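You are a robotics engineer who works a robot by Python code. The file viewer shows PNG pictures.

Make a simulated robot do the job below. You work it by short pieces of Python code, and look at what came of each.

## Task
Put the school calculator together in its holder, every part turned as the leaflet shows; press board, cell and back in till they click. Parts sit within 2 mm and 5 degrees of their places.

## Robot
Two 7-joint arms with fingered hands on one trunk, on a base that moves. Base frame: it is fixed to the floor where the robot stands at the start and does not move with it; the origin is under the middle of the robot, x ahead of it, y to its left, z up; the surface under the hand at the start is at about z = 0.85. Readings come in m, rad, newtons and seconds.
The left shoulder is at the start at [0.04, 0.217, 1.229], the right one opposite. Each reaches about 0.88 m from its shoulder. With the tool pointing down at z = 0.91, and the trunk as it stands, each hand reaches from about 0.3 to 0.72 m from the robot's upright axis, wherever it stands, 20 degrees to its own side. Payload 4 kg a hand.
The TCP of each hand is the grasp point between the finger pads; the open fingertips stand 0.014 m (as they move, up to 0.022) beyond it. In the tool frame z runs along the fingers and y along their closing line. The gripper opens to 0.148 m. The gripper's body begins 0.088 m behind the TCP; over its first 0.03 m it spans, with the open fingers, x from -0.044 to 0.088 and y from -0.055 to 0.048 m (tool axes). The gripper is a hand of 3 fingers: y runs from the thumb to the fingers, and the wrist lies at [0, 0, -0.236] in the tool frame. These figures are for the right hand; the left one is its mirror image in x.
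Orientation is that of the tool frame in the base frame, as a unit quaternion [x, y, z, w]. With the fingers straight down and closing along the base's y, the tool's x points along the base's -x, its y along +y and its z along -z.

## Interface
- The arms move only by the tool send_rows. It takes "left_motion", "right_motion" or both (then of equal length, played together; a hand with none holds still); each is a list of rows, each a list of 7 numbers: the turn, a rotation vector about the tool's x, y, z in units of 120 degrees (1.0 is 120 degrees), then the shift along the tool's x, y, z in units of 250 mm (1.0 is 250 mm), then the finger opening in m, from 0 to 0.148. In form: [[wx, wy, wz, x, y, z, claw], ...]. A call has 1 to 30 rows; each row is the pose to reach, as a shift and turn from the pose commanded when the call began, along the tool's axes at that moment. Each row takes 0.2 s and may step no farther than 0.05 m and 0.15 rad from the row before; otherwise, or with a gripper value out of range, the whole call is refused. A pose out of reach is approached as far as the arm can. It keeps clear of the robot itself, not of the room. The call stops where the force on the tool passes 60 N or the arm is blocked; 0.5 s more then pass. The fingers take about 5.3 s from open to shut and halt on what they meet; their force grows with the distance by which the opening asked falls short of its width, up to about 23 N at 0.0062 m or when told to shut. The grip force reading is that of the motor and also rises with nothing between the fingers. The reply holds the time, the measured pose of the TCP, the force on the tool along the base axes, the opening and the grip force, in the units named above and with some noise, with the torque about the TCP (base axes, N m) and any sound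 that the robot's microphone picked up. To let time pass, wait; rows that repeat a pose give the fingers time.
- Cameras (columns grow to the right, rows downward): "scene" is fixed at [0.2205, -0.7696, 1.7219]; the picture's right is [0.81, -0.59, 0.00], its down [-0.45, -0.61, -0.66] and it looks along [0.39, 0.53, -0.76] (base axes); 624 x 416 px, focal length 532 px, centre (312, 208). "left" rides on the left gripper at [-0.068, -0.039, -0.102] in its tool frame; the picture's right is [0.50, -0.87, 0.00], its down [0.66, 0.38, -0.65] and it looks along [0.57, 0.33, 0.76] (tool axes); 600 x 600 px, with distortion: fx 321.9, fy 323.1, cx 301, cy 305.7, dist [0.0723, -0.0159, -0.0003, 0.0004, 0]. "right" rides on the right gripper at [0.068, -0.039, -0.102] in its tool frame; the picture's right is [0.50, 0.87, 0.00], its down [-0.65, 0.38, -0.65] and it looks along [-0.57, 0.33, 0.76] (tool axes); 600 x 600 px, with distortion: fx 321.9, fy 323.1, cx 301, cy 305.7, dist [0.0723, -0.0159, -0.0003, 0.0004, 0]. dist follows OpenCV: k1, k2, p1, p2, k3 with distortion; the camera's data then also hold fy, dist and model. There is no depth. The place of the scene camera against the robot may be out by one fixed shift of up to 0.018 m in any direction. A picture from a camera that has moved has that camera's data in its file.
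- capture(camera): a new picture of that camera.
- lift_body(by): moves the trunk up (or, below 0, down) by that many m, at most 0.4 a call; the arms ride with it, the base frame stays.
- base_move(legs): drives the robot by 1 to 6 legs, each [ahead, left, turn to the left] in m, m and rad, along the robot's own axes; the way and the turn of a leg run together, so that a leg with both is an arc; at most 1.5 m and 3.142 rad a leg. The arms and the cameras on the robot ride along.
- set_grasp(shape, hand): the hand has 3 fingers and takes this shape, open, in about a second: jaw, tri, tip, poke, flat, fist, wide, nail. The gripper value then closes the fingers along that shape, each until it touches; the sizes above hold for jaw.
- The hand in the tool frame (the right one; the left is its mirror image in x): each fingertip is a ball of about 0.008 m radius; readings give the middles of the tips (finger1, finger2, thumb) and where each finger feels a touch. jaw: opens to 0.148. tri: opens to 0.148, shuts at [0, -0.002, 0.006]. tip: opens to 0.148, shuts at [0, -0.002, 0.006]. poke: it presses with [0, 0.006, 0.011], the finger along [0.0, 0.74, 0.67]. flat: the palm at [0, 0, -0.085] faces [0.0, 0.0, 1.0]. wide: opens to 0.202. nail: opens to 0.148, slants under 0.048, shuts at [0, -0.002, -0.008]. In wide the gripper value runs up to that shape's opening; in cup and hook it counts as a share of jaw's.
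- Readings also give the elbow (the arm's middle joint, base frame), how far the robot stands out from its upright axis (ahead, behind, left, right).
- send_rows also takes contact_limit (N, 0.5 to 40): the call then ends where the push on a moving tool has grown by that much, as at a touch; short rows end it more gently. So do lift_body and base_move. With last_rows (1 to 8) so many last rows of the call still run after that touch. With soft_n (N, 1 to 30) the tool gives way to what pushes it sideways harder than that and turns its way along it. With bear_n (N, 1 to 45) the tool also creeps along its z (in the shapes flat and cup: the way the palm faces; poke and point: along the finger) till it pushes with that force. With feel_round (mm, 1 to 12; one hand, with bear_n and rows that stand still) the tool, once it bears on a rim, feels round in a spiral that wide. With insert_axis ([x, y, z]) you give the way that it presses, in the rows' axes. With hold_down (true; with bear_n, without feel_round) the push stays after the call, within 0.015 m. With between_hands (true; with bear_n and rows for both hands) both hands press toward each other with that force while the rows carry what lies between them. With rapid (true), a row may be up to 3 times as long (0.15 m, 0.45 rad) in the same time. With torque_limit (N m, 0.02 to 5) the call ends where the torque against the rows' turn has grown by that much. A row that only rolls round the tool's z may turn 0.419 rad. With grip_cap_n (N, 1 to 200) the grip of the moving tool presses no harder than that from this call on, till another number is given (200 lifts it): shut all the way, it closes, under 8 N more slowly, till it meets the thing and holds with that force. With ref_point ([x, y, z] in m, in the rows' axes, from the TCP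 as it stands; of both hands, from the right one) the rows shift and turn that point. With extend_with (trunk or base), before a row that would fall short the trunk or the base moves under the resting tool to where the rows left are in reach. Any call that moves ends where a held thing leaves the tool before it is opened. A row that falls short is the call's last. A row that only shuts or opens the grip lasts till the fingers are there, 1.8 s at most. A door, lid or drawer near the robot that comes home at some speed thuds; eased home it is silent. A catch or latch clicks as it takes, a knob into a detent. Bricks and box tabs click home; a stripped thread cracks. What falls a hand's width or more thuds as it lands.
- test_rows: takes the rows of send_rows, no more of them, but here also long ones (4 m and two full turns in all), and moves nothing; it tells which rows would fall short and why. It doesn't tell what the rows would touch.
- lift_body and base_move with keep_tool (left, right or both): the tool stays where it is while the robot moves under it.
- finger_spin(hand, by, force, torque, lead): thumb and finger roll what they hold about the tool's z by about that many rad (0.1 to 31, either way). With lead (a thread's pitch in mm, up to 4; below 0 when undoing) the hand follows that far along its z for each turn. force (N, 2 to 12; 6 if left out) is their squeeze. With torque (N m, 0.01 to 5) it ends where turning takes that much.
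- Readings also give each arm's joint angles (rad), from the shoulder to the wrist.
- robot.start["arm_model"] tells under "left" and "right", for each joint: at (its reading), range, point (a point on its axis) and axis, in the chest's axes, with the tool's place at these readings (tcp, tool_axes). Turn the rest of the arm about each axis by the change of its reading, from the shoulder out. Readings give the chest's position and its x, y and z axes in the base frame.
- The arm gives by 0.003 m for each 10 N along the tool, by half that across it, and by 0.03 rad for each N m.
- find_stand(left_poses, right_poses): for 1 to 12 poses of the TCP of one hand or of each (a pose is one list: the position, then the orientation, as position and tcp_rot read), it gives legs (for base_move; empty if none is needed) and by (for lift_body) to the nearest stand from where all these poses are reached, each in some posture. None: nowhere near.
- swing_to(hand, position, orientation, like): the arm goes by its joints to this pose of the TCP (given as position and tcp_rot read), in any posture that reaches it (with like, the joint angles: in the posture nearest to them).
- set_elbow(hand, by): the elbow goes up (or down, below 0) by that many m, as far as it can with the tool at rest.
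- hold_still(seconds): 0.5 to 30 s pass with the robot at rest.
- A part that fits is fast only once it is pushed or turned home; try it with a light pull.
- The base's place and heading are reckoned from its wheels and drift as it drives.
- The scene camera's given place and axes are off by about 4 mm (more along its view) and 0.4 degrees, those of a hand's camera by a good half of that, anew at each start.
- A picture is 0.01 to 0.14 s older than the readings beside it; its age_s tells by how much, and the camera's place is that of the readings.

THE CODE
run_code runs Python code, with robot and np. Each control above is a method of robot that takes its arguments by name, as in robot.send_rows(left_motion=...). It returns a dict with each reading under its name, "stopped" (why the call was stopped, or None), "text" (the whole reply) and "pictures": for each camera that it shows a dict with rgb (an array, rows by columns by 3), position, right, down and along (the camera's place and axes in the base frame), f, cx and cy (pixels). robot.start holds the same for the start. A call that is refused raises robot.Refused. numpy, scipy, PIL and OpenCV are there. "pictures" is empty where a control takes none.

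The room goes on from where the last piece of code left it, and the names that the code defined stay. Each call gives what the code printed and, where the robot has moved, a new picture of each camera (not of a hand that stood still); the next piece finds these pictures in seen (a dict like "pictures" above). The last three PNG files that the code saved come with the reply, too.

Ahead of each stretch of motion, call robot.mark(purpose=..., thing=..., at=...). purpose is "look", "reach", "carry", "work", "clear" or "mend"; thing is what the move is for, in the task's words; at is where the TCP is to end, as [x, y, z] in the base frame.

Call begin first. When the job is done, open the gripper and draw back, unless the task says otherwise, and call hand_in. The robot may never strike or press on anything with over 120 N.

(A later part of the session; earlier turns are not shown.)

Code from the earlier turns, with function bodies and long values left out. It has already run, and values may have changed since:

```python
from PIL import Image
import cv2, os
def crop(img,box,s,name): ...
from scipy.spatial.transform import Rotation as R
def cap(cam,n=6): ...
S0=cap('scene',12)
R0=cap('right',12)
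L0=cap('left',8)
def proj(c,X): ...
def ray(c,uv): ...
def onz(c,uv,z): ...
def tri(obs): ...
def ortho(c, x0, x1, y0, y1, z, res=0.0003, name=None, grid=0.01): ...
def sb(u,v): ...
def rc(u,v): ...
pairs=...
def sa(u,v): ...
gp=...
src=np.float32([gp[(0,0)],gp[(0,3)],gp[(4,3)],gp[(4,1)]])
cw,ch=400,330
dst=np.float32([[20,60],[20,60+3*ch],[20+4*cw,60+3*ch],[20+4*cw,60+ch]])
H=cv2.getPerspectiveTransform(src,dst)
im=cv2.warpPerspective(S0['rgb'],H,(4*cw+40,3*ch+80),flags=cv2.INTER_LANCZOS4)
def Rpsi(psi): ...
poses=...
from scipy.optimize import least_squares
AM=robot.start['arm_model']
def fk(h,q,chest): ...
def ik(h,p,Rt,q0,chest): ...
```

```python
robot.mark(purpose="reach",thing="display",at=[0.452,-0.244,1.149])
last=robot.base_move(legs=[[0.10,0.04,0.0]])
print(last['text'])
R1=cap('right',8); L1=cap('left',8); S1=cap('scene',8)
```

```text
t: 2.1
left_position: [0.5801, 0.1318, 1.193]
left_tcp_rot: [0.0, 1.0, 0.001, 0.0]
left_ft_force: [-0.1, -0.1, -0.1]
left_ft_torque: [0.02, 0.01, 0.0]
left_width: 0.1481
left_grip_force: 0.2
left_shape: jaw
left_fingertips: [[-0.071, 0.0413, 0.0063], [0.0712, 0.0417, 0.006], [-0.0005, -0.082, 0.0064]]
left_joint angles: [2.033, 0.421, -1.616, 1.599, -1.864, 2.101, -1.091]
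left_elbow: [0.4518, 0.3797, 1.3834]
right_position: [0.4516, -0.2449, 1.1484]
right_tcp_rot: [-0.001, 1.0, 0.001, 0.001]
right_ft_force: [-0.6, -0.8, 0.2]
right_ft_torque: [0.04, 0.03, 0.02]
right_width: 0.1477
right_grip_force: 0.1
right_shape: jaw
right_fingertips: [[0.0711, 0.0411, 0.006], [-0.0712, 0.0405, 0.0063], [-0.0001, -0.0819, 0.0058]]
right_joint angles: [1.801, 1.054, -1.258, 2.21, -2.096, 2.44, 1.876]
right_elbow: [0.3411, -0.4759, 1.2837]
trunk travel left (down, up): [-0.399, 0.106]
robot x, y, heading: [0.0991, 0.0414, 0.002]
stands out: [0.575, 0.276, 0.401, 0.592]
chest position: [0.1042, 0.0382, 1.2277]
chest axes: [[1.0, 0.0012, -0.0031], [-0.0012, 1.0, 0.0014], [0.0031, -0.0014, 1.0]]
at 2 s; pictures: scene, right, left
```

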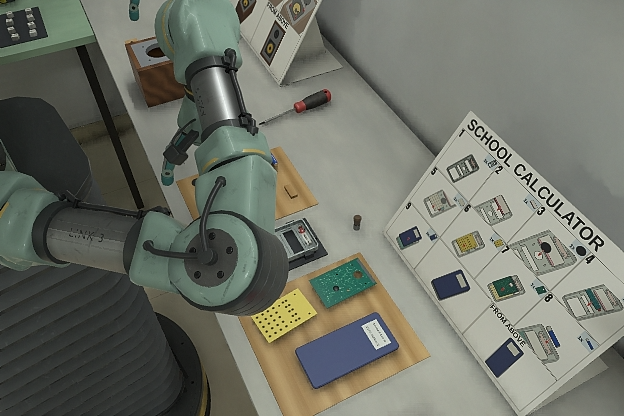

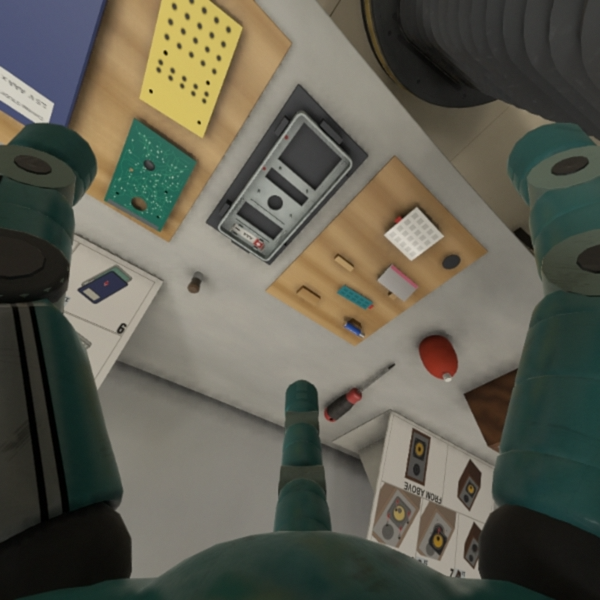

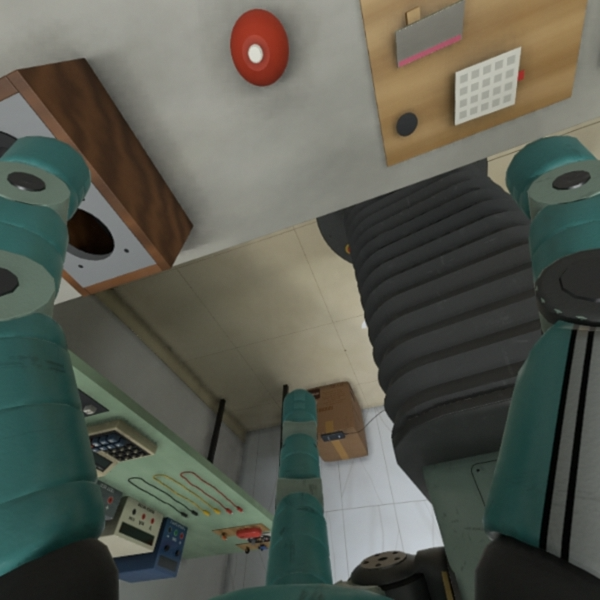

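```python
b=onz(L1,(192,225),0.85); print(b, [ (z,onz(L1,(170,267),z).round(3)) for z in (0.92,0.94,0.96,0.98)], onz(L1,(84,59),0.85))
def pose(h='right',r=None):
    r=r or last
    return np.array(r[h+'_position'],float),R.from_quat(r[h+'_tcp_rot'])
print(last['right_position'],last['right_tcp_rot'], R1['position'])
CAM={'right':(np.array([0.068,-0.039,-0.102]),),'left':(np.array([-0.068,-0.039,-0.102]),)}
def simcam(h,p,Rt):
    c0={'right':R1,'left':L1}[h]; p0,R0_=pose(h,base_last)
    D=Rt*R0_.inv(); c=dict(c0)
    c['position']=np.array(p)+D.apply(c0['position']-p0)
    for k in('right','down','along'): c[k]=D.apply(c0[k])
    return c
base_last=last
shell=[[0.455,-0.167,0.87],[0.443,-0.248,0.87],[0.612,-0.275,0.87],[0.624,-0.196,0.87]]
for p,a in [((0.55,-0.19,0.97),130),((0.56,-0.18,0.96),140),((0.55,-0.18,0.95),150),((0.56,-0.17,0.95),171),((0.55,-0.15,0.96),140)]:
    c=simcam('right',p,Rpsi(a)); print(p,a,c['position'].round(3),proj(c,shell).round(0).tolist(),proj(c,[[0.565,-0.01,0.86]]).round())
for p,a in [((0.5,0.26,1.05),235),((0.5,0.26,1.05),195)]:
    c=simcam('left',p,Rpsi(a)); print(p,a,c['position'].round(3),proj(c,shell).round(0).tolist(),proj(c,[[0.565,-0.01,0.86],[0.5,0.03,0.86],[0.675,-0.01,0.86]]).round())
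    q0=np.array(AM['left']['at']); q0[6]+=np.radians(a-90); print(ik('left',np.array(p),Rpsi(a),q0,np.array(last['chest position'])))
crop(L1['rgb'],(370,0,550,150),6,'c.png')
crop(R1['rgb'],(280,190,480,350),6,'b.png')
```

```text
[0.53369932 0.34755788 0.85      ] [(0.92, array([0.519, 0.377, 0.92 ])), (0.94, array([0.526, 0.362, 0.94 ])), (0.96, array([0.533, 0.347, 0.96 ])), (0.98, array([0.54 , 0.332, 0.98 ]))] [0.73140042 0.31387749 0.85      ]
[0.4516, -0.2449, 1.1484] [-0.001, 1.0, 0.001, 0.001] [ 0.3831 -0.2844  1.2519]
(0.55, -0.19, 0.97) 130 [ 0.523 -0.264  1.074] [[462.0, 169.0], [488.0, -29.0], [124.0, 69.0], [193.0, 219.0]] [[348. 358.]]
(0.56, -0.18, 0.96) 140 [ 0.546 -0.258  1.064] [[480.0, 185.0], [552.0, -20.0], [138.0, -6.0], [190.0, 188.0]] [[326. 362.]]
(0.55, -0.18, 0.95) 150 [ 0.55  -0.259  1.054] [[457.0, 222.0], [549.0, 43.0], [134.0, -48.0], [165.0, 174.0]] [[285. 371.]]
(0.56, -0.17, 0.95) 171 [ 0.588 -0.244  1.054] [[446.0, 261.0], [572.0, 139.0], [266.0, -146.0], [195.0, 106.0]] [[233. 356.]]
(0.55, -0.15, 0.96) 140 [ 0.536 -0.228  1.064] [[471.0, 131.0], [549.0, -132.0], [69.0, -118.0], [148.0, 135.0]] [[311. 342.]]
(0.5, 0.26, 1.05) 235 [0.465 0.331 1.151] [[158.0, 406.0], [141.0, 429.0], [234.0, 455.0], [255.0, 437.0]] [[262. 360.]
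 [225. 327.]
 [331. 380.]]
(array([ 1.79645013,  0.87426267, -1.66612798,  2.15565427, -2.01091649,
        1.89401654,  1.62561908]), np.float64(0.001586718019755263))
(0.5, 0.26, 1.05) 195 [0.519 0.337 1.151] [[341.0, 424.0], [343.0, 448.0], [440.0, 445.0], [448.0, 421.0]] [[401. 347.]
 [347. 335.]
 [492. 332.]]
(array([ 1.79644683,  0.87421068, -1.66614607,  2.1555236 , -2.01091936,
        1.89400536,  0.92741216]), np.float64(0.0015864240415131839))
at 2 s; pictures: c.png, b.png
```

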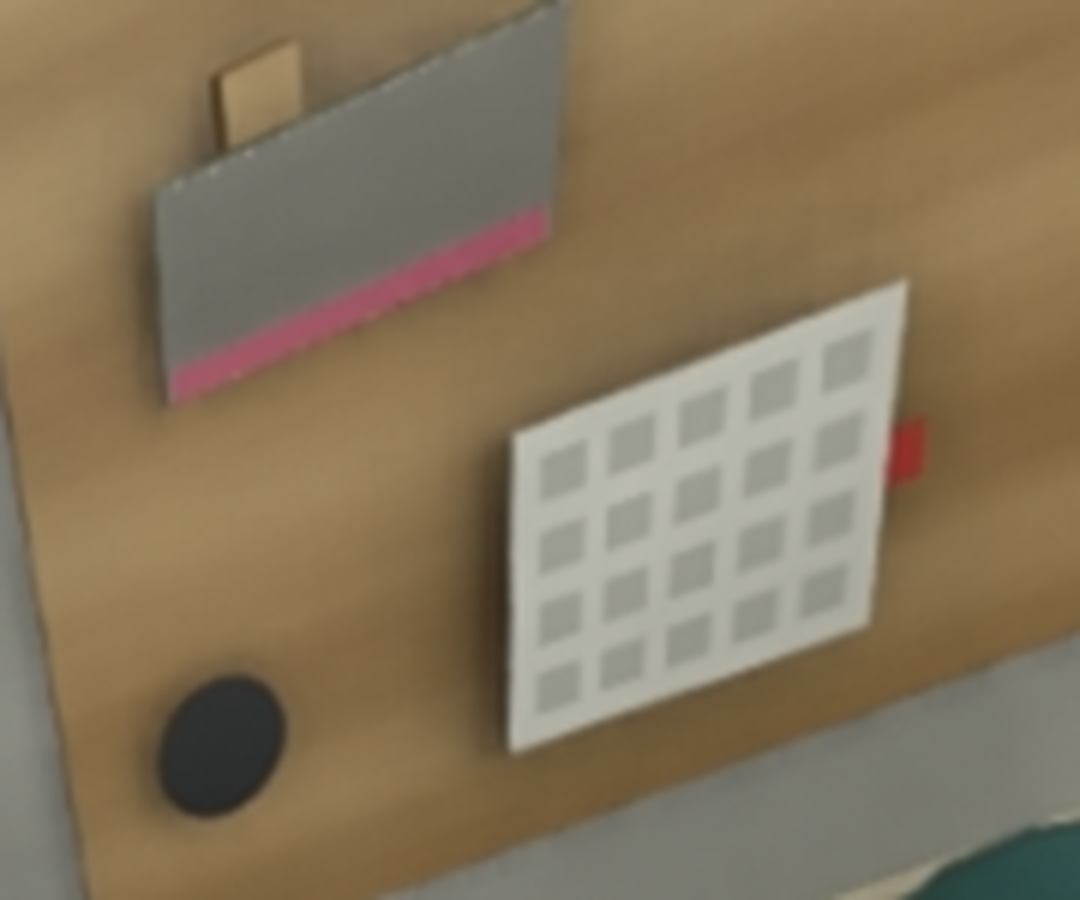

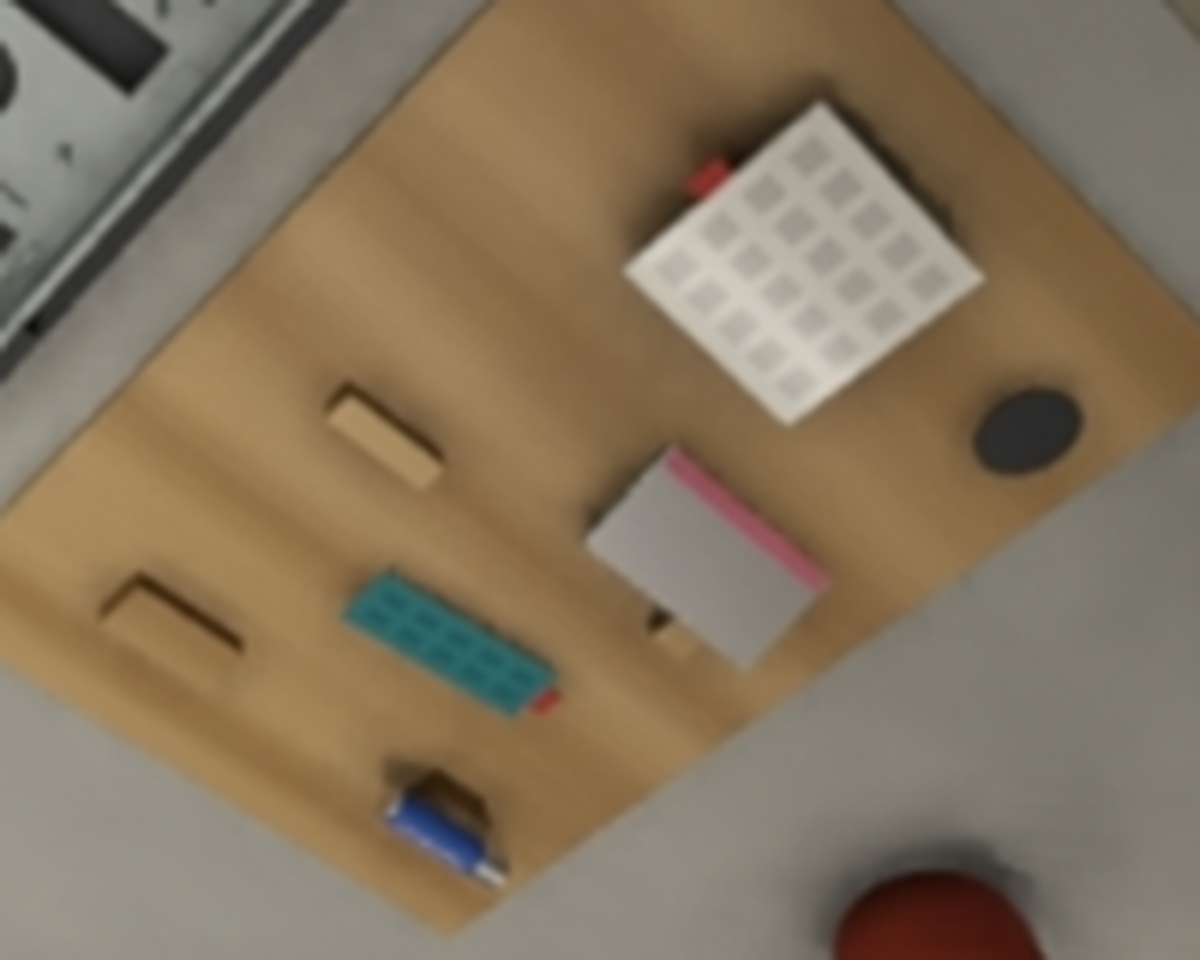

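```python
W={'right':0.148,'left':0.148}
def ease(s): return s*s*(3-2*s)*0.6+0.4*s
def mkrows(h,ps,Rs,ws,frm=None):
    p0,Rr=frm or pose(h); rows=[]; prev=np.zeros(3)
    for p,Rt,w in zip(ps,Rs,ws):
        rv=(Rr.inv()*Rt).as_rotvec(); n=np.linalg.norm(rv)
        if n>1e-6:
            alt=rv/n*(n-2*np.pi)
            if np.linalg.norm(alt-prev)<np.linalg.norm(rv-prev): rv=alt
        prev=rv
        rows.append([*map(float,rv/np.radians(120)),*map(float,Rr.inv().apply(np.array(p)-p0)/0.25),float(w)])
    return rows
def line(h,p,Rt,w,n):
    p0,Rr=pose(h); rv=(Rr.inv()*Rt).as_rotvec(); ss=[ease((i+1)/n) for i in range(n)]
    return mkrows(h,[p0+(np.array(p)-p0)*s for s in ss],[Rr*R.from_rotvec(rv*s) for s in ss],[w]*n)
def psi_of(Rr): 
    y=Rr.apply([0,1,0]); return np.degrees(np.arctan2(y[1],y[0]))%360
def rep(r=None,h='right'):
    r=r or last; p,Rr=pose(h,r)
    print('t',r['t'],'stop',r['stopped'],'p',p,'psi %.2f'%psi_of(Rr),'z',Rr.apply([0,0,1]).round(3),'F',r[h+'_ft_force'],'T',r[h+'_ft_torque'],'w',r[h+'_width'],'g',r[h+'_grip_force'],'tips',r[h+'_fingertips'])
    known=set(robot.start.keys())
    for k in r:
        if k not in known: print('  ',k,r[k])
print(proj(simcam('right',(0.545,-0.215,0.975),Rpsi(115)),shell).round())
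rr=line('right',(0.545,-0.215,0.975),Rpsi(115),0.148,18)
ll=line('left',(0.49,0.26,1.05),Rpsi(200),0.148,18)
print(robot.test_rows(left_motion=ll,right_motion=rr)['text'])
robot.mark(purpose="reach",thing="display",at=[0.545,-0.215,0.975])
last=robot.send_rows(left_motion=ll,right_motion=rr); rep(); rep(h='left')
R2=cap('right',10); L2=cap('left',10); S2=cap('scene',6); st2=last
```

```text
[[466. 164.]
 [442.  -8.]
 [155. 168.]
 [231. 267.]]
every row is in reach
left fingertips at the last pose, as now bent (base frame): [[0.427, 0.314, 1.044], [0.476, 0.181, 1.044], [0.567, 0.289, 1.044]]
right fingertips at the last pose, as now bent (base frame): [[0.463, -0.206, 0.97], [0.592, -0.146, 0.97], [0.58, -0.288, 0.97]]
t 7.0 stop None p [ 0.5458 -0.2124  0.9761] psi 114.71 z [-0.008 -0.002 -1.   ] F [-1.4, 0.1, 1.2] T [0.0, -0.02, 0.02] w 0.1477 g 0.0 tips [[0.0711, 0.0411, 0.006], [-0.0712, 0.0405, 0.0063], [-0.0001, -0.0819, 0.0058]]
   left joints allow a turn about the tool's z of [4.014, -2.443]
   right joints allow a turn about the tool's z of [1.92, -4.712]
t 7.0 stop None p [0.4902 0.2618 1.0489] psi 199.95 z [ 0.  0. -1.] F [0.3, -0.1, 0.2] T [-0.06, 0.0, 0.02] w 0.1481 g 0.0 tips [[-0.071, 0.0413, 0.0063], [0.0712, 0.0417, 0.006], [-0.0005, -0.082, 0.0064]]
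   left joints allow a turn about the tool's z of [4.014, -2.443]
   right joints allow a turn about the tool's z of [1.92, -4.712]
at 7 s; pictures: scene, right, left
```

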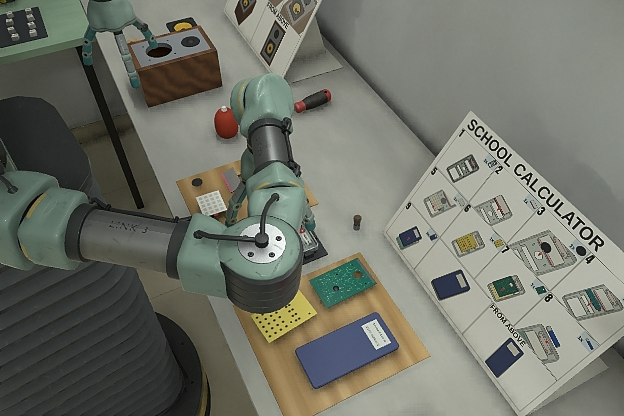

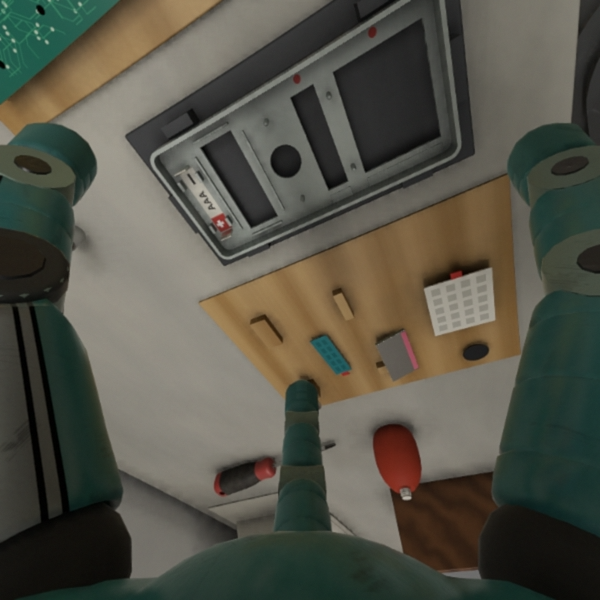

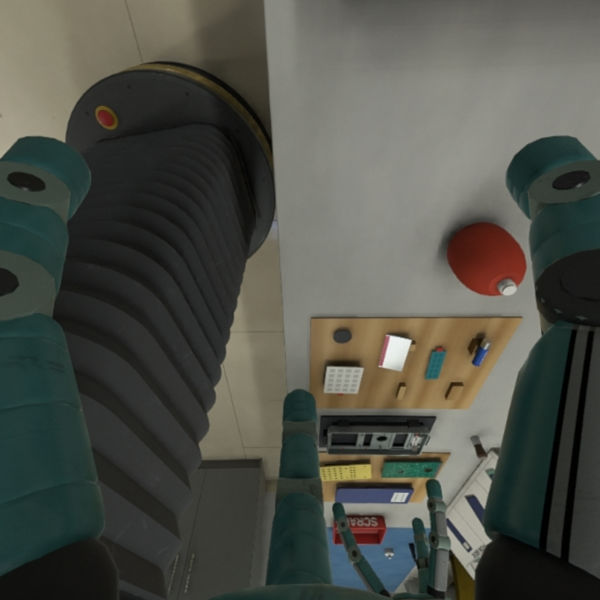

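```python
crop(R2['rgb'],(120,70,320,280),6,'a.png')
crop(R2['rgb'],(280,0,490,210),6,'b.png')
crop(R1['rgb'],(190,75,380,275),6,'c.png')
print(last['text'])
```

```text
t: 7.0
left_position: [0.4902, 0.2618, 1.0489]
left_tcp_rot: [0.819, -0.574, 0.0, 0.0]
left_ft_force: [0.3, -0.1, 0.2]
left_ft_torque: [-0.06, 0.0, 0.02]
left_width: 0.1481
left_grip_force: 0.0
left_shape: jaw
left_fingertips: [[-0.071, 0.0413, 0.0063], [0.0712, 0.0417, 0.006], [-0.0005, -0.082, 0.0064]]
left_joint angles: [1.623, 0.894, -1.421, 2.218, -2.15, 2.103, 0.963]
left_elbow: [0.3909, 0.5215, 1.2463]
right_position: [0.5458, -0.2124, 0.9761]
right_tcp_rot: [-0.214, 0.977, 0.0, -0.004]
right_ft_force: [-1.4, 0.1, 1.2]
right_ft_torque: [0.0, -0.02, 0.02]
right_width: 0.1477
right_grip_force: 0.0
right_shape: jaw
right_fingertips: [[0.0711, 0.0411, 0.006], [-0.0712, 0.0405, 0.0063], [-0.0001, -0.0819, 0.0058]]
right_joint angles: [1.435, 0.904, -1.433, 2.009, -2.297, 2.007, 1.573]
right_elbow: [0.3905, -0.4458, 1.2002]
left joints allow a turn about the tool's z of: [4.014, -2.443]
right joints allow a turn about the tool's z of: [1.92, -4.712]
trunk travel left (down, up): [-0.399, 0.106]
robot x, y, heading: [0.0991, 0.0414, 0.002]
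stands out: [0.503, 0.276, 0.55, 0.554]
chest position: [0.1056, 0.0387, 1.2277]
chest axes: [[1.0, 0.0013, -0.0041], [-0.0013, 1.0, 0.0001], [0.0041, -0.0001, 1.0]]
at 7 s; pictures: a.png, b.png, c.png
```

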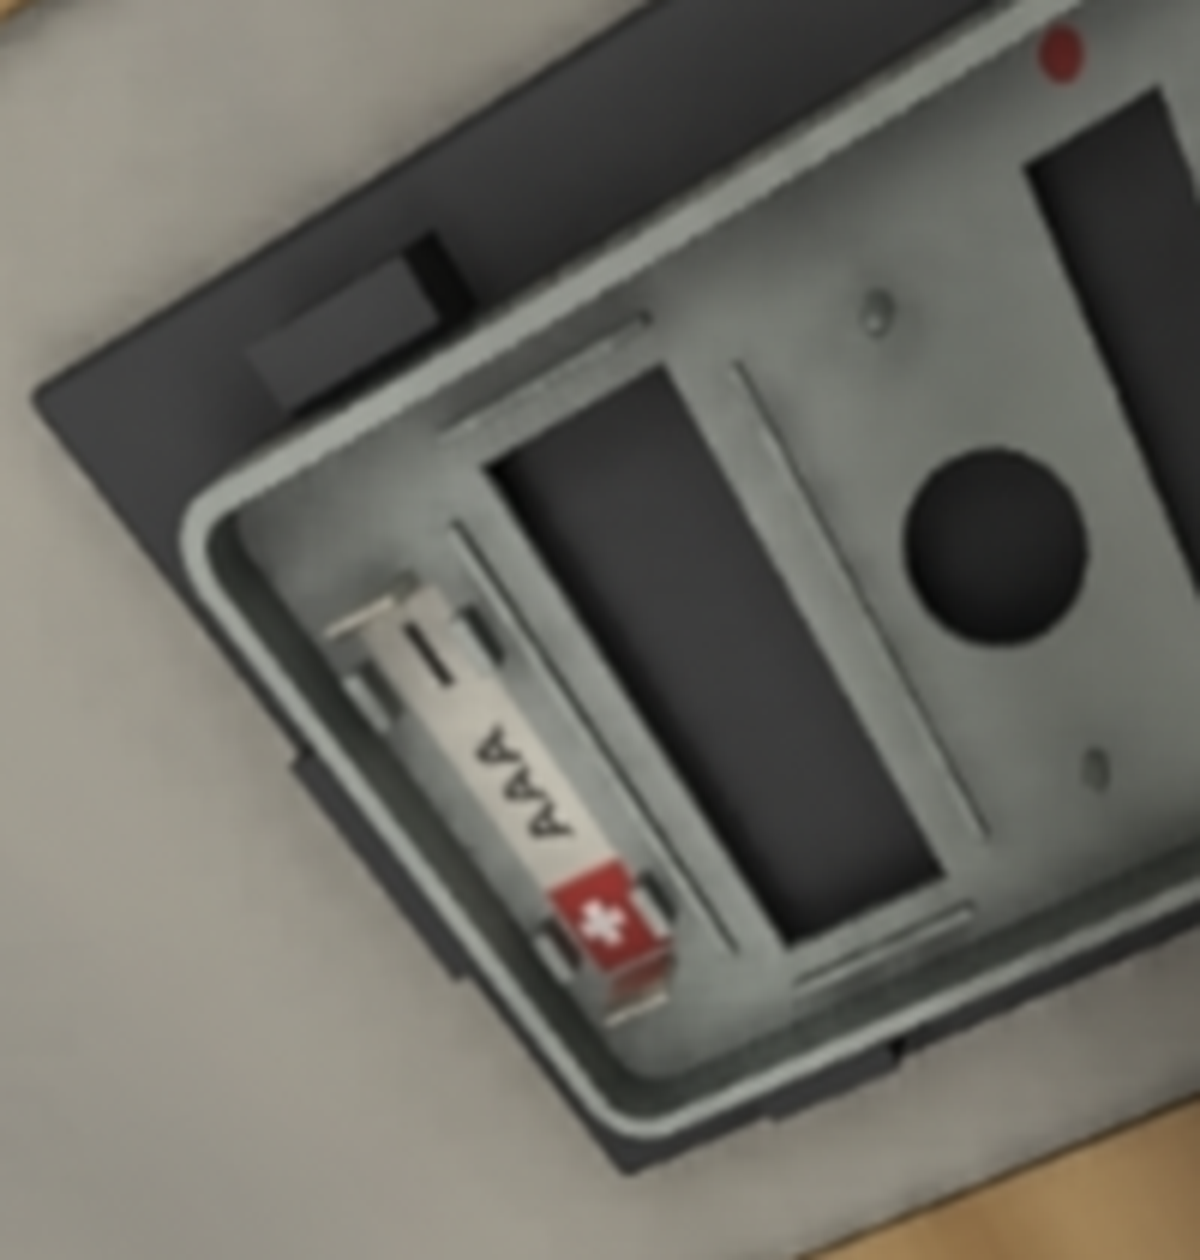

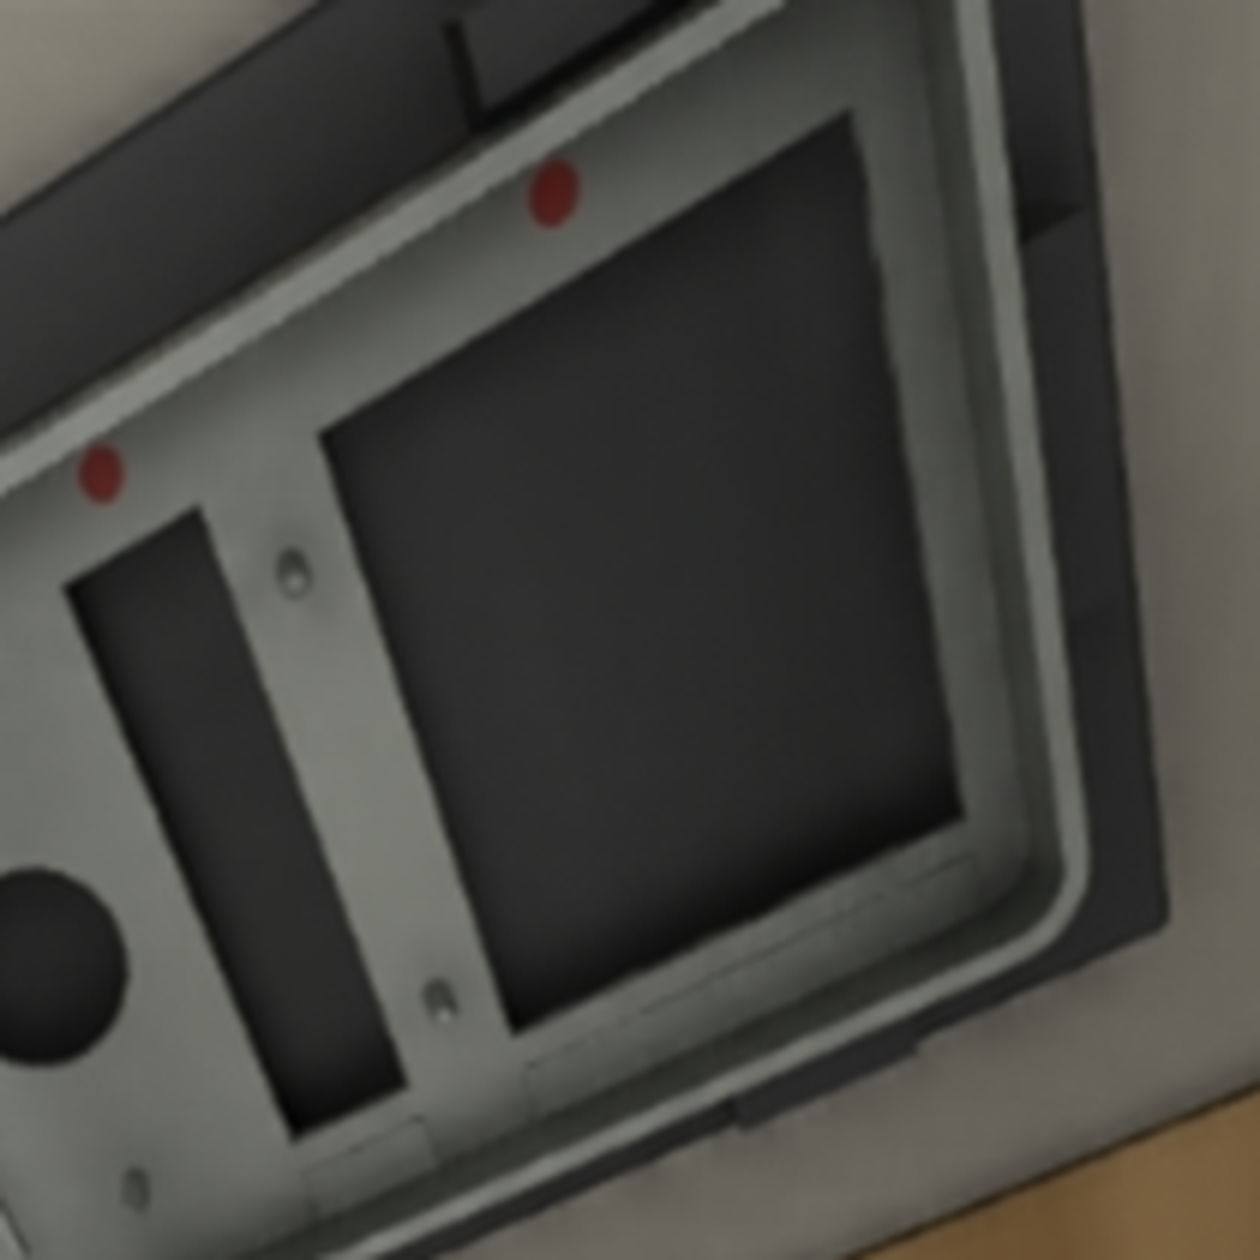

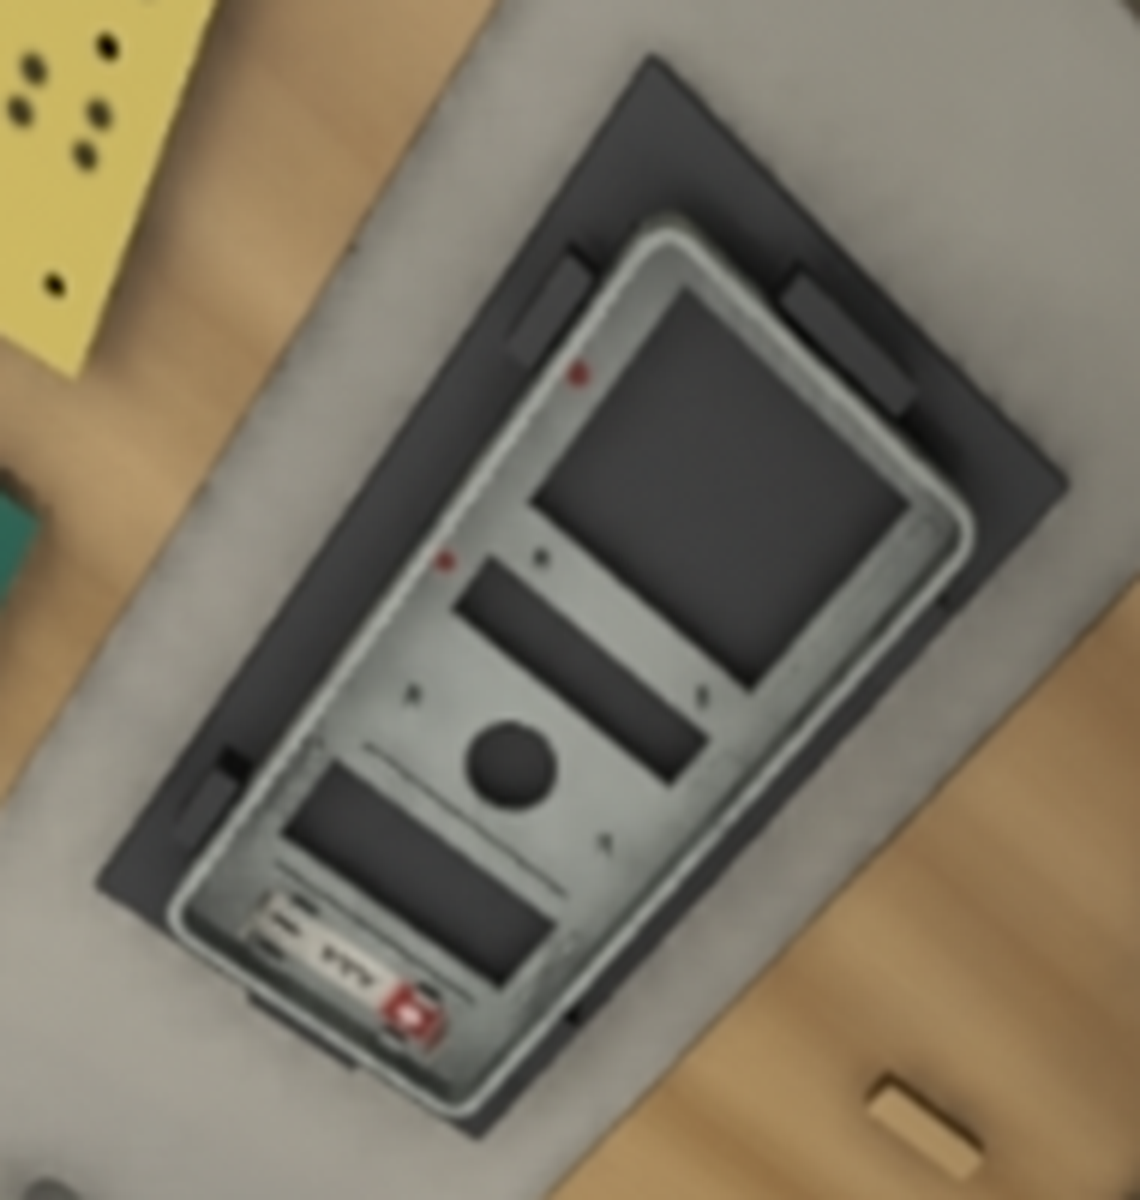

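```python
crop(R2['rgb'],(300,250,530,410),5,'a.png')
crop(L2['rgb'],(300,305,530,515),5,'b.png')
crop(S2['rgb'],(170,150,270,250),8,'c.png')
ps=np.array([robot.capture(camera='right')['pictures']['right']['position'] for i in range(6)]); print(ps)
```

```text
[[ 0.5007 -0.277   1.0784]
 [ 0.5007 -0.277   1.0784]
 [ 0.5007 -0.277   1.0784]
 [ 0.5007 -0.277   1.0784]
 [ 0.5007 -0.277   1.0784]
 [ 0.5007 -0.277   1.0784]]
at 7 s; pictures: a.png, b.png, c.png
```

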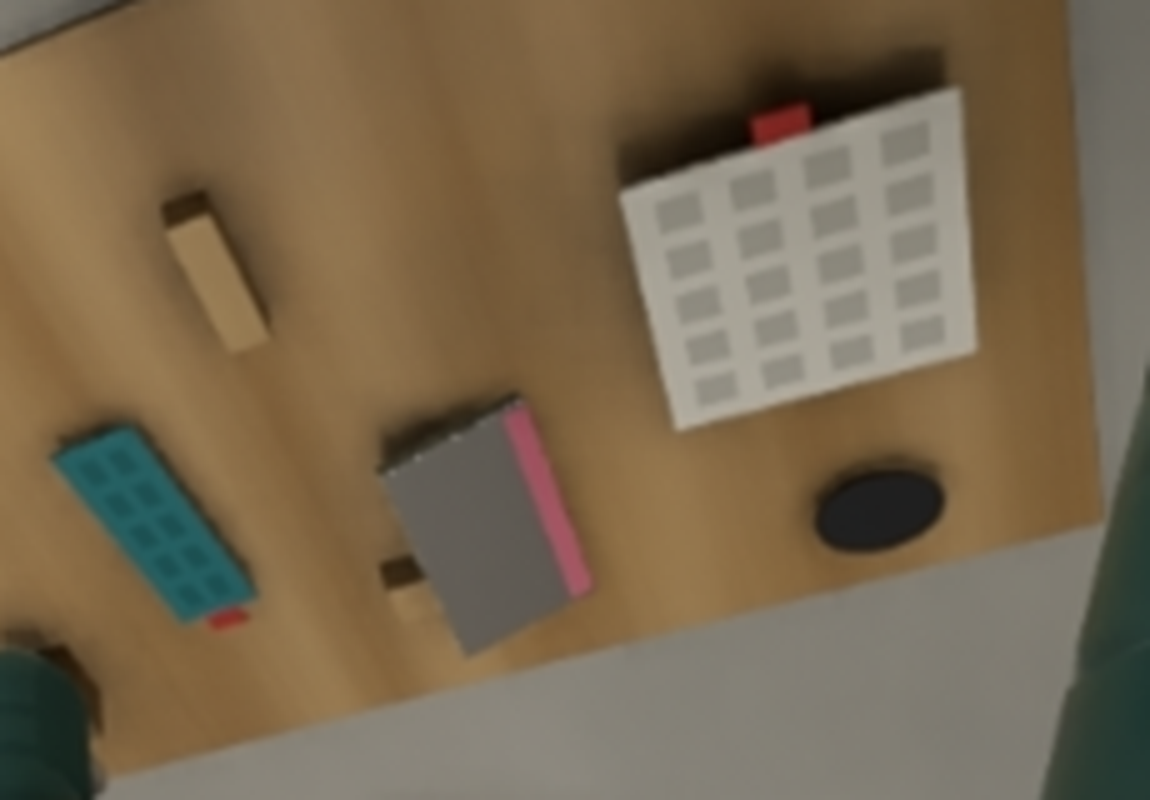

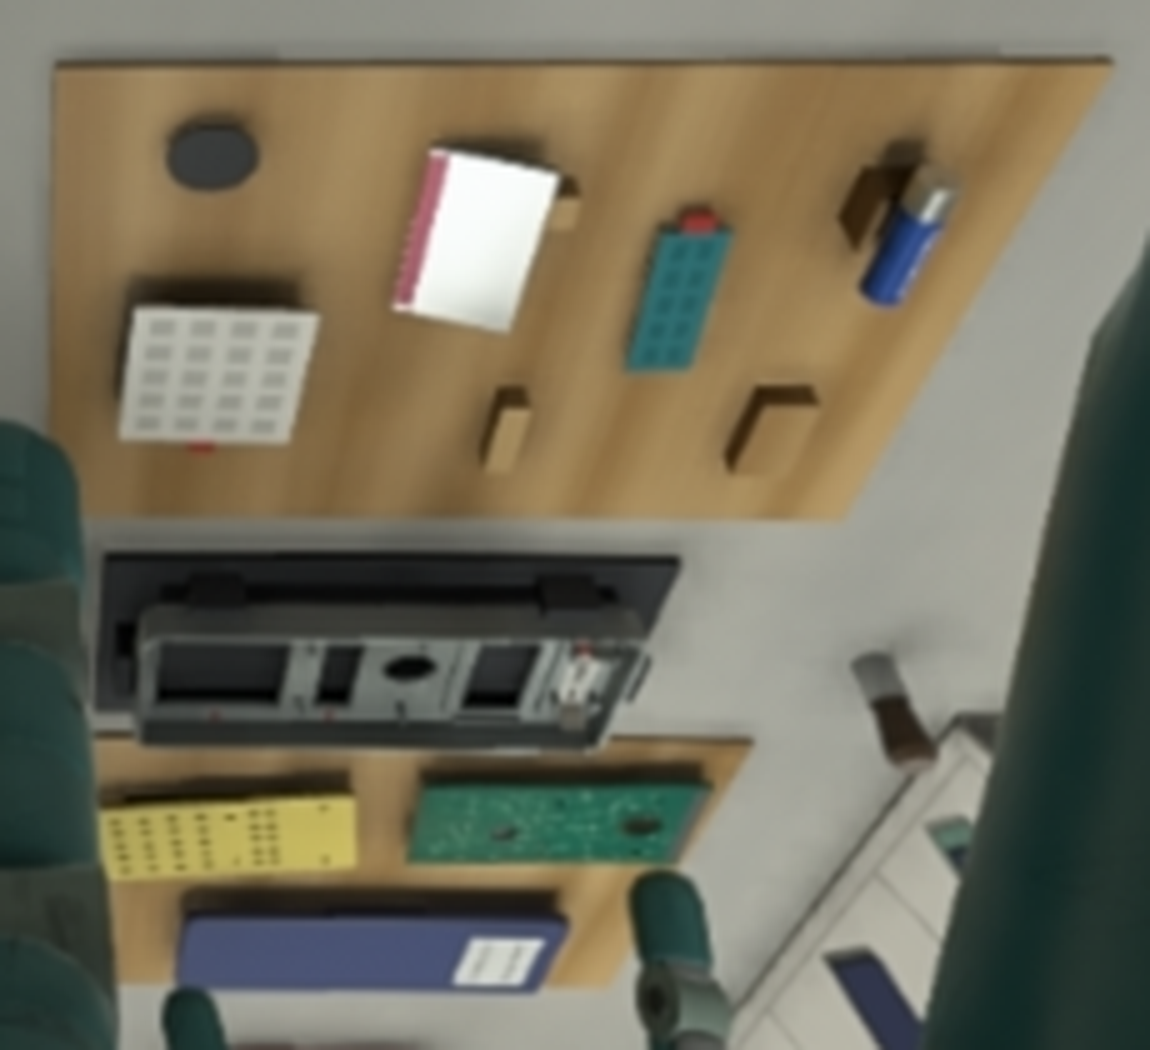

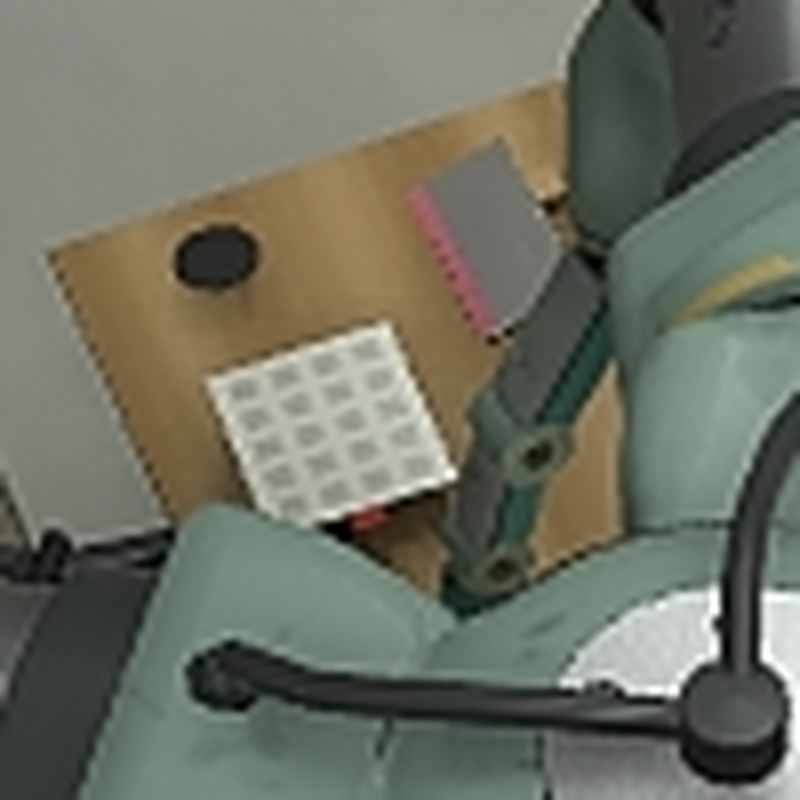

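```python
def cp(x0,y0,s): return lambda u,v:(x0+u/s-.5,y0+v/s-.5)
VIEWS={'S':(S0,'scene',False),'R0':(R0,'right',True),'L0':(L0,'left',True),'R1':(R1,'right',False),'L1':(L1,'left',False),'R2':(R2,'right',False),'L2':(L2,'left',False)}
OBS=[]
def add(v,f,**k):
    for n,uv in k.items(): OBS.append((v,n,np.array(f(*uv))))
add('S',sb,tFR=(970,515),tFL=(702,115),hNR=(408,1131),hNL=(272,847),hFR=(1037,868),hole=(688,821),kNL=(366,862),kFL=(516,808),kFR=(587,950),wFR=(331,556),wFL=(270,424),wNR=(171,613),dNL=(288,305),dNR=(355,436),dFL=(368,260),dFR=(438,391),sNR=(598,420),sFR=(643,400),sTab=(528,281),cell=(648,200))
add('S',cp(170,150,8),tNL=(47,250),disc=(217,258),wNL=(206,379))
add('R0',rc,tFR=(286,673),tFL=(608,848),tNR=(711,282),tNL=(1050,555),hNR=(387,90),hNL=(622,280),hFR=(80,468),hole=(314,419),kNL=(531,299),kFL=(448,382),kFR=(326,296),wFR=(689,513),wFL=(787,591),wNR=(794,433),wNL=(890,518),dNL=(818,663),dNR=(724,596),dFL=(772,711),dFR=(675,648),sNR=(563,659),sFR=(538,684),sTab=(657,726),disc=(926,589),cell=(598,801))
add('L0',cp(280,0,4),tNL=(178,422),tNR=(963,66),disc=(236,200),wNL=(448,201),wNR=(707,90))
add('L1',cp(370,0,6),dFL=(156,190),dNL=(168,405),dNR=(551,235),wFL=(514,435),wFR=(908,279),wNR=(869,622),wNL=(510,753),disc=(222,746),bFL=(219,76),bFR=(301,40))
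add('R1',cp(280,190,6),wFR=(623,271),wNR=(821,100),wNL=(985,277),wFL=(788,427),disc=(1028,431),dNR=(674,446),dNL=(830,580),dFL=(746,669),dFR=(586,541),sNR=(387,571),sFR=(343,613),sTab=(545,702),tFL=(447,938))
add('R1',cp(190,75,6),hNR=(653,54),hNL=(1071,484),hFR=(95,884),hFL=(480,1140),hole=(511,766),kNR=(686,286),kNL=(910,505),kFL=(750,693),kFR=(529,500),fNR=(490,556),fNL=(710,739),fFL=(671,786),fFR=(452,606),vNR=(335,759),vNL=(557,926),vFL=(502,990),vFR=(280,831),red1=(578,374),red2=(445,561))
add('R2',cp(120,70,6),hFR=(31,400),hFL=(628,1176),hole=(996,547),vNR=(663,363),vNL=(947,874),vFL=(787,949),vFR=(482,466),red2=(1061,53),fFR=(1024,165),fNR=(1159,85))
add('R2',cp(280,0,6),red1=(553,193),kNR=(852,107),kNL=(965,817),kFL=(514,1036),kFR=(318,433),fNL=(409,1085),fFL=(294,1142),hNL=(1169,921))
add('R2',cp(300,250,5),wFR=(620,192),wNR=(960,87),wNL=(977,350),wFL=(677,431),disc=(880,510),dNR=(523,400),dNL=(593,590),dFL=(468,658),dFR=(382,474),sNR=(131,426),sFR=(53,459),sNL=(258,598),sFL=(186,625),sTab=(229,619),tNL=(1105,522),bFR=(389,592),bFL=(403,625))
add('L2',cp(300,305,5),tNL=(55,67),tFL=(1113,64),tFR=(845,520),disc=(212,156),wNL=(133,307),wFL=(319,312),wFR=(289,443),wNR=(119,440),dNL=(431,149),dFL=(559,173),dFR=(508,332),dNR=(393,309),sNL=(660,230),sFL=(733,231),sFR=(690,371),sNR=(625,370),sTab=(698,221),cell=(908,243),hFL=(681,559),hNL=(104,554))
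def corr(c,d,odo=None):
    c=dict(c); M=np.stack([c['right'],c['down'],c['along']],1)
    U,_,Vt=np.linalg.svd(M); M=U@Vt
    p=c['position']+M@d[:3]; M=M@R.from_rotvec(d[3:]).as_matrix()
    if odo is not None:
        Z=R.from_rotvec([0,0,odo[2]]).as_matrix(); p=Z@p+[odo[0],odo[1],0]; M=Z@M
    c['position']=p; c['right'],c['down'],c['along']=M.T; return c
def BA(verbose=True,sv=(0.0002,0.0006)):
    global PT,CC,HE
    vs=list(VIEWS); names=sorted({n for _,n,_ in OBS if sum(1 for o in OBS if o[1]==n)>=2})
    X0=np.array([tri([(VIEWS[v][0],uv) for v,m,uv in OBS if m==n])[0] for n in names])
    ob={v:([names.index(n) for vv,n,_ in OBS if vv==v and n in names],np.array([uv for vv,n,uv in OBS if vv==v and n in names])) for v in vs}
    nv=len(vs)
    def un(x):
        he={'scene':x[0:6],'right':x[6:12],'left':x[12:18]}; odo=x[18:21]; pv=x[21:21+6*nv].reshape(nv,6); X=x[21+6*nv:].reshape(-1,3)
        cc={v:corr(VIEWS[v][0],he[VIEWS[v][1]]+pv[i],odo if VIEWS[v][2] else None) for i,v in enumerate(vs)}
        return he,odo,pv,X,cc
    flat=[[n for n in names if n in g] for g in (('tFR','tFL','tNR','tNL'),('hole','kNL','kFL','kFR','kNR','fNR','fNL','fFL','fFR','vNR','vNL','vFL','vFR'),('hNR','hNL','hFR','hFL'))]
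    def f(x):
        he,odo,pv,X,cc=un(x)
        r=[((proj(cc[v],X[ob[v][0]])-ob[v][1])/0.35).ravel() for v in vs]
        r+=[he['scene']/np.r_[[.012]*3,[.007]*3],he['right']/np.r_[[.0023]*3,[.004]*3],he['left']/np.r_[[.0023]*3,[.004]*3],odo/[.003,.003,.005],(pv/np.r_[[sv[0]]*3,[sv[1]]*3]).ravel()]
        for g in flat:
            z=X[[names.index(n) for n in g],2]; r.append((z-z.mean())/0.0002)
        return np.concatenate(r)
    s=least_squares(f,np.r_[np.zeros(21+6*nv),X0.ravel()],loss='soft_l1',f_scale=2,x_scale=0.001)
    HE,odo,pv,X,CC=un(s.x); PT=dict(zip(names,X))
    sd=np.sqrt(np.diag(np.linalg.inv(s.jac.T@s.jac)))
    for i,k in enumerate(HE): print(k,(HE[k]*1000).round(1),'+-',(sd[6*i:6*i+6]*1000).round(1))
    print('odo',(odo*1000).round(1))
    for i,v in enumerate(vs): print(v,'rms %.2f'%np.sqrt(np.mean((proj(CC[v],X[ob[v][0]])-ob[v][1])**2)),(pv[i]*1000).round(1))
    if verbose:
        for i,n in enumerate(names): print(n,(PT[n]*1000).round(1),(sd[21+6*nv+3*i:][:3]*1000).round(1))
BA()
```

```text
scene [  2.5  -7.5  -2.  -13.2   7.9  -2.9] +- [4.1 4.4 3.6 3.7 3.5 2.8]
right [-1.1  1.8  1.3 -4.7 -3.8 -1.5] +- [1.2 1.6 1.5 1.7 2.1 2. ]
left [ 0.7  1.2  1.4  1.9 -0.1 -0.3] +- [1.  1.4 1.5 1.9 2.3 2.1]
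odo [-1.1 -0.8 -0.4]
S rms 0.23 [ 0.  -0.  -0.  -0.1  0.1 -0. ]
R0 rms 0.36 [-0.1 -0.2 -0.2  0.8 -0.4 -0.2]
L0 rms 0.17 [-0.4 -0.1  0.1  0.  -1.1 -1.2]
R1 rms 0.22 [ 0.1  0.2  0.2 -0.9  0.5 -0.2]
L1 rms 0.16 [ 0.4  0.1 -0.1 -0.1  1.7  0.8]
R2 rms 0.16 [ 0.   0.   0.  -0.  -0.2  0.4]
L2 rms 0.24 [ 0.  -0.   0.   0.1 -0.2  0.1]
bFL [597.2   5.1 862.7] [0.7 0.7 2. ]
bFR [594.6  -7.1 863. ] [0.7 0.7 2. ]
cell [675.3 -16.3 871.1] [1.  0.9 2. ]
dFL [589.7  18.7 866. ] [0.7 0.6 2. ]
dFR [578.  -43.5 866. ] [0.8 0.8 2. ]
dNL [560.7  23.8 857.5] [0.6 0.6 2. ]
dNR [549.1 -38.1 858. ] [0.7 0.7 2. ]
disc [504.4  31.3 858.2] [0.6 0.6 2. ]
fFL [ 535.1 -197.7  866.3] [1. 1. 2.]
fFR [ 525.6 -252.7  866.3] [1.  1.1 2. ]
fNL [ 522.  -195.7  866.3] [0.9 1.  2. ]
fNR [ 512.5 -250.4  866.3] [1.  1.1 2. ]
hFL [ 640.2 -190.6  854.7] [1.1 1.  2. ]
hFR [ 622.9 -293.4  854.7] [1.2 1.2 2. ]
hNL [ 449.7 -158.4  854.7] [0.8 0.9 2. ]
hNR [ 432.3 -260.6  854.7] [1.  1.1 2. ]
hole [ 547.5 -228.4  866.3] [1. 1. 2.]
kFL [ 510.4 -193.6  866.2] [0.9 1.  2. ]
kFR [ 500.9 -248.3  866.2] [1.  1.1 2. ]
kNL [ 465.6 -186.   866.4] [0.9 1.  2. ]
kNR [ 456.2 -240.7  866.3] [1.  1.1 2. ]
red1 [ 477.6 -250.2  865.6] [1.  1.1 2.3]
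red2 [ 518.2 -257.3  866.2] [1.1 1.1 2.6]
sFL [637.1 -18.3 859.9] [0.9 0.8 2. ]
sFR [631.  -78.5 859.8] [0.9 0.8 2. ]
sNL [619.6 -16.3 858.9] [0.8 0.8 2. ]
sNR [613.9 -76.6 858.9] [0.9 0.8 2. ]
sTab [628.7 -14.1 859.1] [0.8 0.8 2. ]
tFL [721.8  22.4 854.2] [1.1 0.8 2. ]
tFR [ 688.4 -174.7  854.1] [1.2 1.1 2. ]
tNL [468.9  65.7 854.1] [0.5 0.6 2. ]
tNR [ 435.1 -131.8  854.2] [0.8 1.  2. ]
vFL [ 595.  -207.1  866.3] [1.1 1.  2. ]
vFR [ 585.1 -264.   866.3] [1.1 1.1 2. ]
vNL [ 573.8 -203.6  866.3] [1. 1. 2.]
vNR [ 564.  -260.3  866.3] [1.1 1.1 2. ]
wFL [527.6 -24.7 867.4] [0.7 0.7 2. ]
wFR [515.  -84.2 867.6] [0.7 0.8 2. ]
wNL [477.9 -14.4 867.1] [0.6 0.7 2. ]
wNR [465.5 -74.  867.5] [0.7 0.8 2. ]
at 7 s; pictures: none, as the robot has not moved
```

```python
def shellframe():
    global O,A,SR
    vc=np.mean([PT[k] for k in('vFL','vFR','vNL','vNR')],0); kc=np.mean([PT[k] for k in('kFL','kFR','kNL','kNR')],0); fc=np.mean([PT[k] for k in('fFL','fFR','fNL','fNR')],0)
    A=np.degrees(np.arctan2(*(vc-kc)[1::-1])); SR=R.from_euler('z',A,degrees=True)
    O=PT['hole'].copy(); O+=SR.apply([0,SR.inv().apply((vc+kc+fc+O)/4-O)[1],0])
    print('O',O,'A',A)
shellframe()
def toS(X): return SR.inv().apply(np.array(X)-O)*1000
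def frS(x): return O+SR.apply(np.array(x,float)/1000)
for k in PT:
    if k[0] in 'vkfhr': print(k,toS(PT[k]).round(1))
def orthoF(c,O_,Rf,x0,x1,y0,y1,z,res=0.15,name=None,grid=10,gain=1.0):
    xs=np.arange(x1,x0,-res); ys=np.arange(y1,y0,-res)
    Xg,Yg=np.meshgrid(xs,ys,indexing='ij')
    uv=proj(c,O_+Rf.apply(np.stack([Xg.ravel(),Yg.ravel(),np.full(Xg.size,z)],1)/1000)).astype(np.float32)
    im=cv2.remap(c['f32'] if 'f32' in c else c['rgb'].astype(np.float32),uv[:,0].reshape(Xg.shape),uv[:,1].reshape(Xg.shape),cv2.INTER_CUBIC)
    im=np.ascontiguousarray(np.clip(im*gain,0,255).astype(np.uint8))
    if grid:
        gx=np.arange(np.ceil(x0/grid)*grid,x1,grid); gy=np.arange(np.ceil(y0/grid)*grid,y1,grid)
        for x in gx:
            i=int(round((x1-x)/res)); cv2.putText(im,'%.0f'%x,(2,i+4),0,0.4,(255,255,0),1)
            for y in gy:
                j=int(round((y1-y)/res)); cv2.drawMarker(im,(j,i),(0,255,255),cv2.MARKER_CROSS,5,1)
        for y in gy: cv2.putText(im,'%.0f'%y,(int((y1-y)/res)-10,12),0,0.4,(255,255,0),1)
    if name: Image.fromarray(im).save(name)
    return im
def side(ims,name): Image.fromarray(np.hstack(ims)).save(name)
side([orthoF(CC[v],O,SR,-105,85,-50,50,0,res=0.16,gain=1.5) for v in('R2','R1')],'a.png')
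side([orthoF(CC[v],O,SR,-105,85,-50,50,12,res=0.22,gain=1.3) for v in('R2','R1','S','L2')],'b.png')
```

```text
O [ 0.54753498 -0.22829623  0.86634078] A -9.786686842763366
fFL [-17.4  28.   -0. ]
fFR [-17.4 -27.8  -0.1]
fNL [-30.7  27.8  -0. ]
fNR [-30.8 -27.8  -0. ]
hFL [ 84.9  52.9 -11.6]
hFR [ 85.3 -51.4 -11.7]
hNL [-108.3   52.3  -11.7]
hNR [-108.1  -51.4  -11.7]
hole [ 0.  -0.1  0. ]
kFL [-42.5  27.8  -0.1]
kFR [-42.5 -27.7  -0.1]
kNL [-87.9  27.8   0. ]
kNR [-87.9 -27.8  -0.1]
red1 [-65.2 -33.5  -0.7]
red2 [-23.9 -33.6  -0.1]
vFL [43.1 28.9 -0. ]
vFR [ 43.1 -28.8  -0. ]
vNL [21.7 28.8 -0. ]
vNR [ 21.7 -28.7  -0. ]
at 7 s; pictures: a.png, b.png
```

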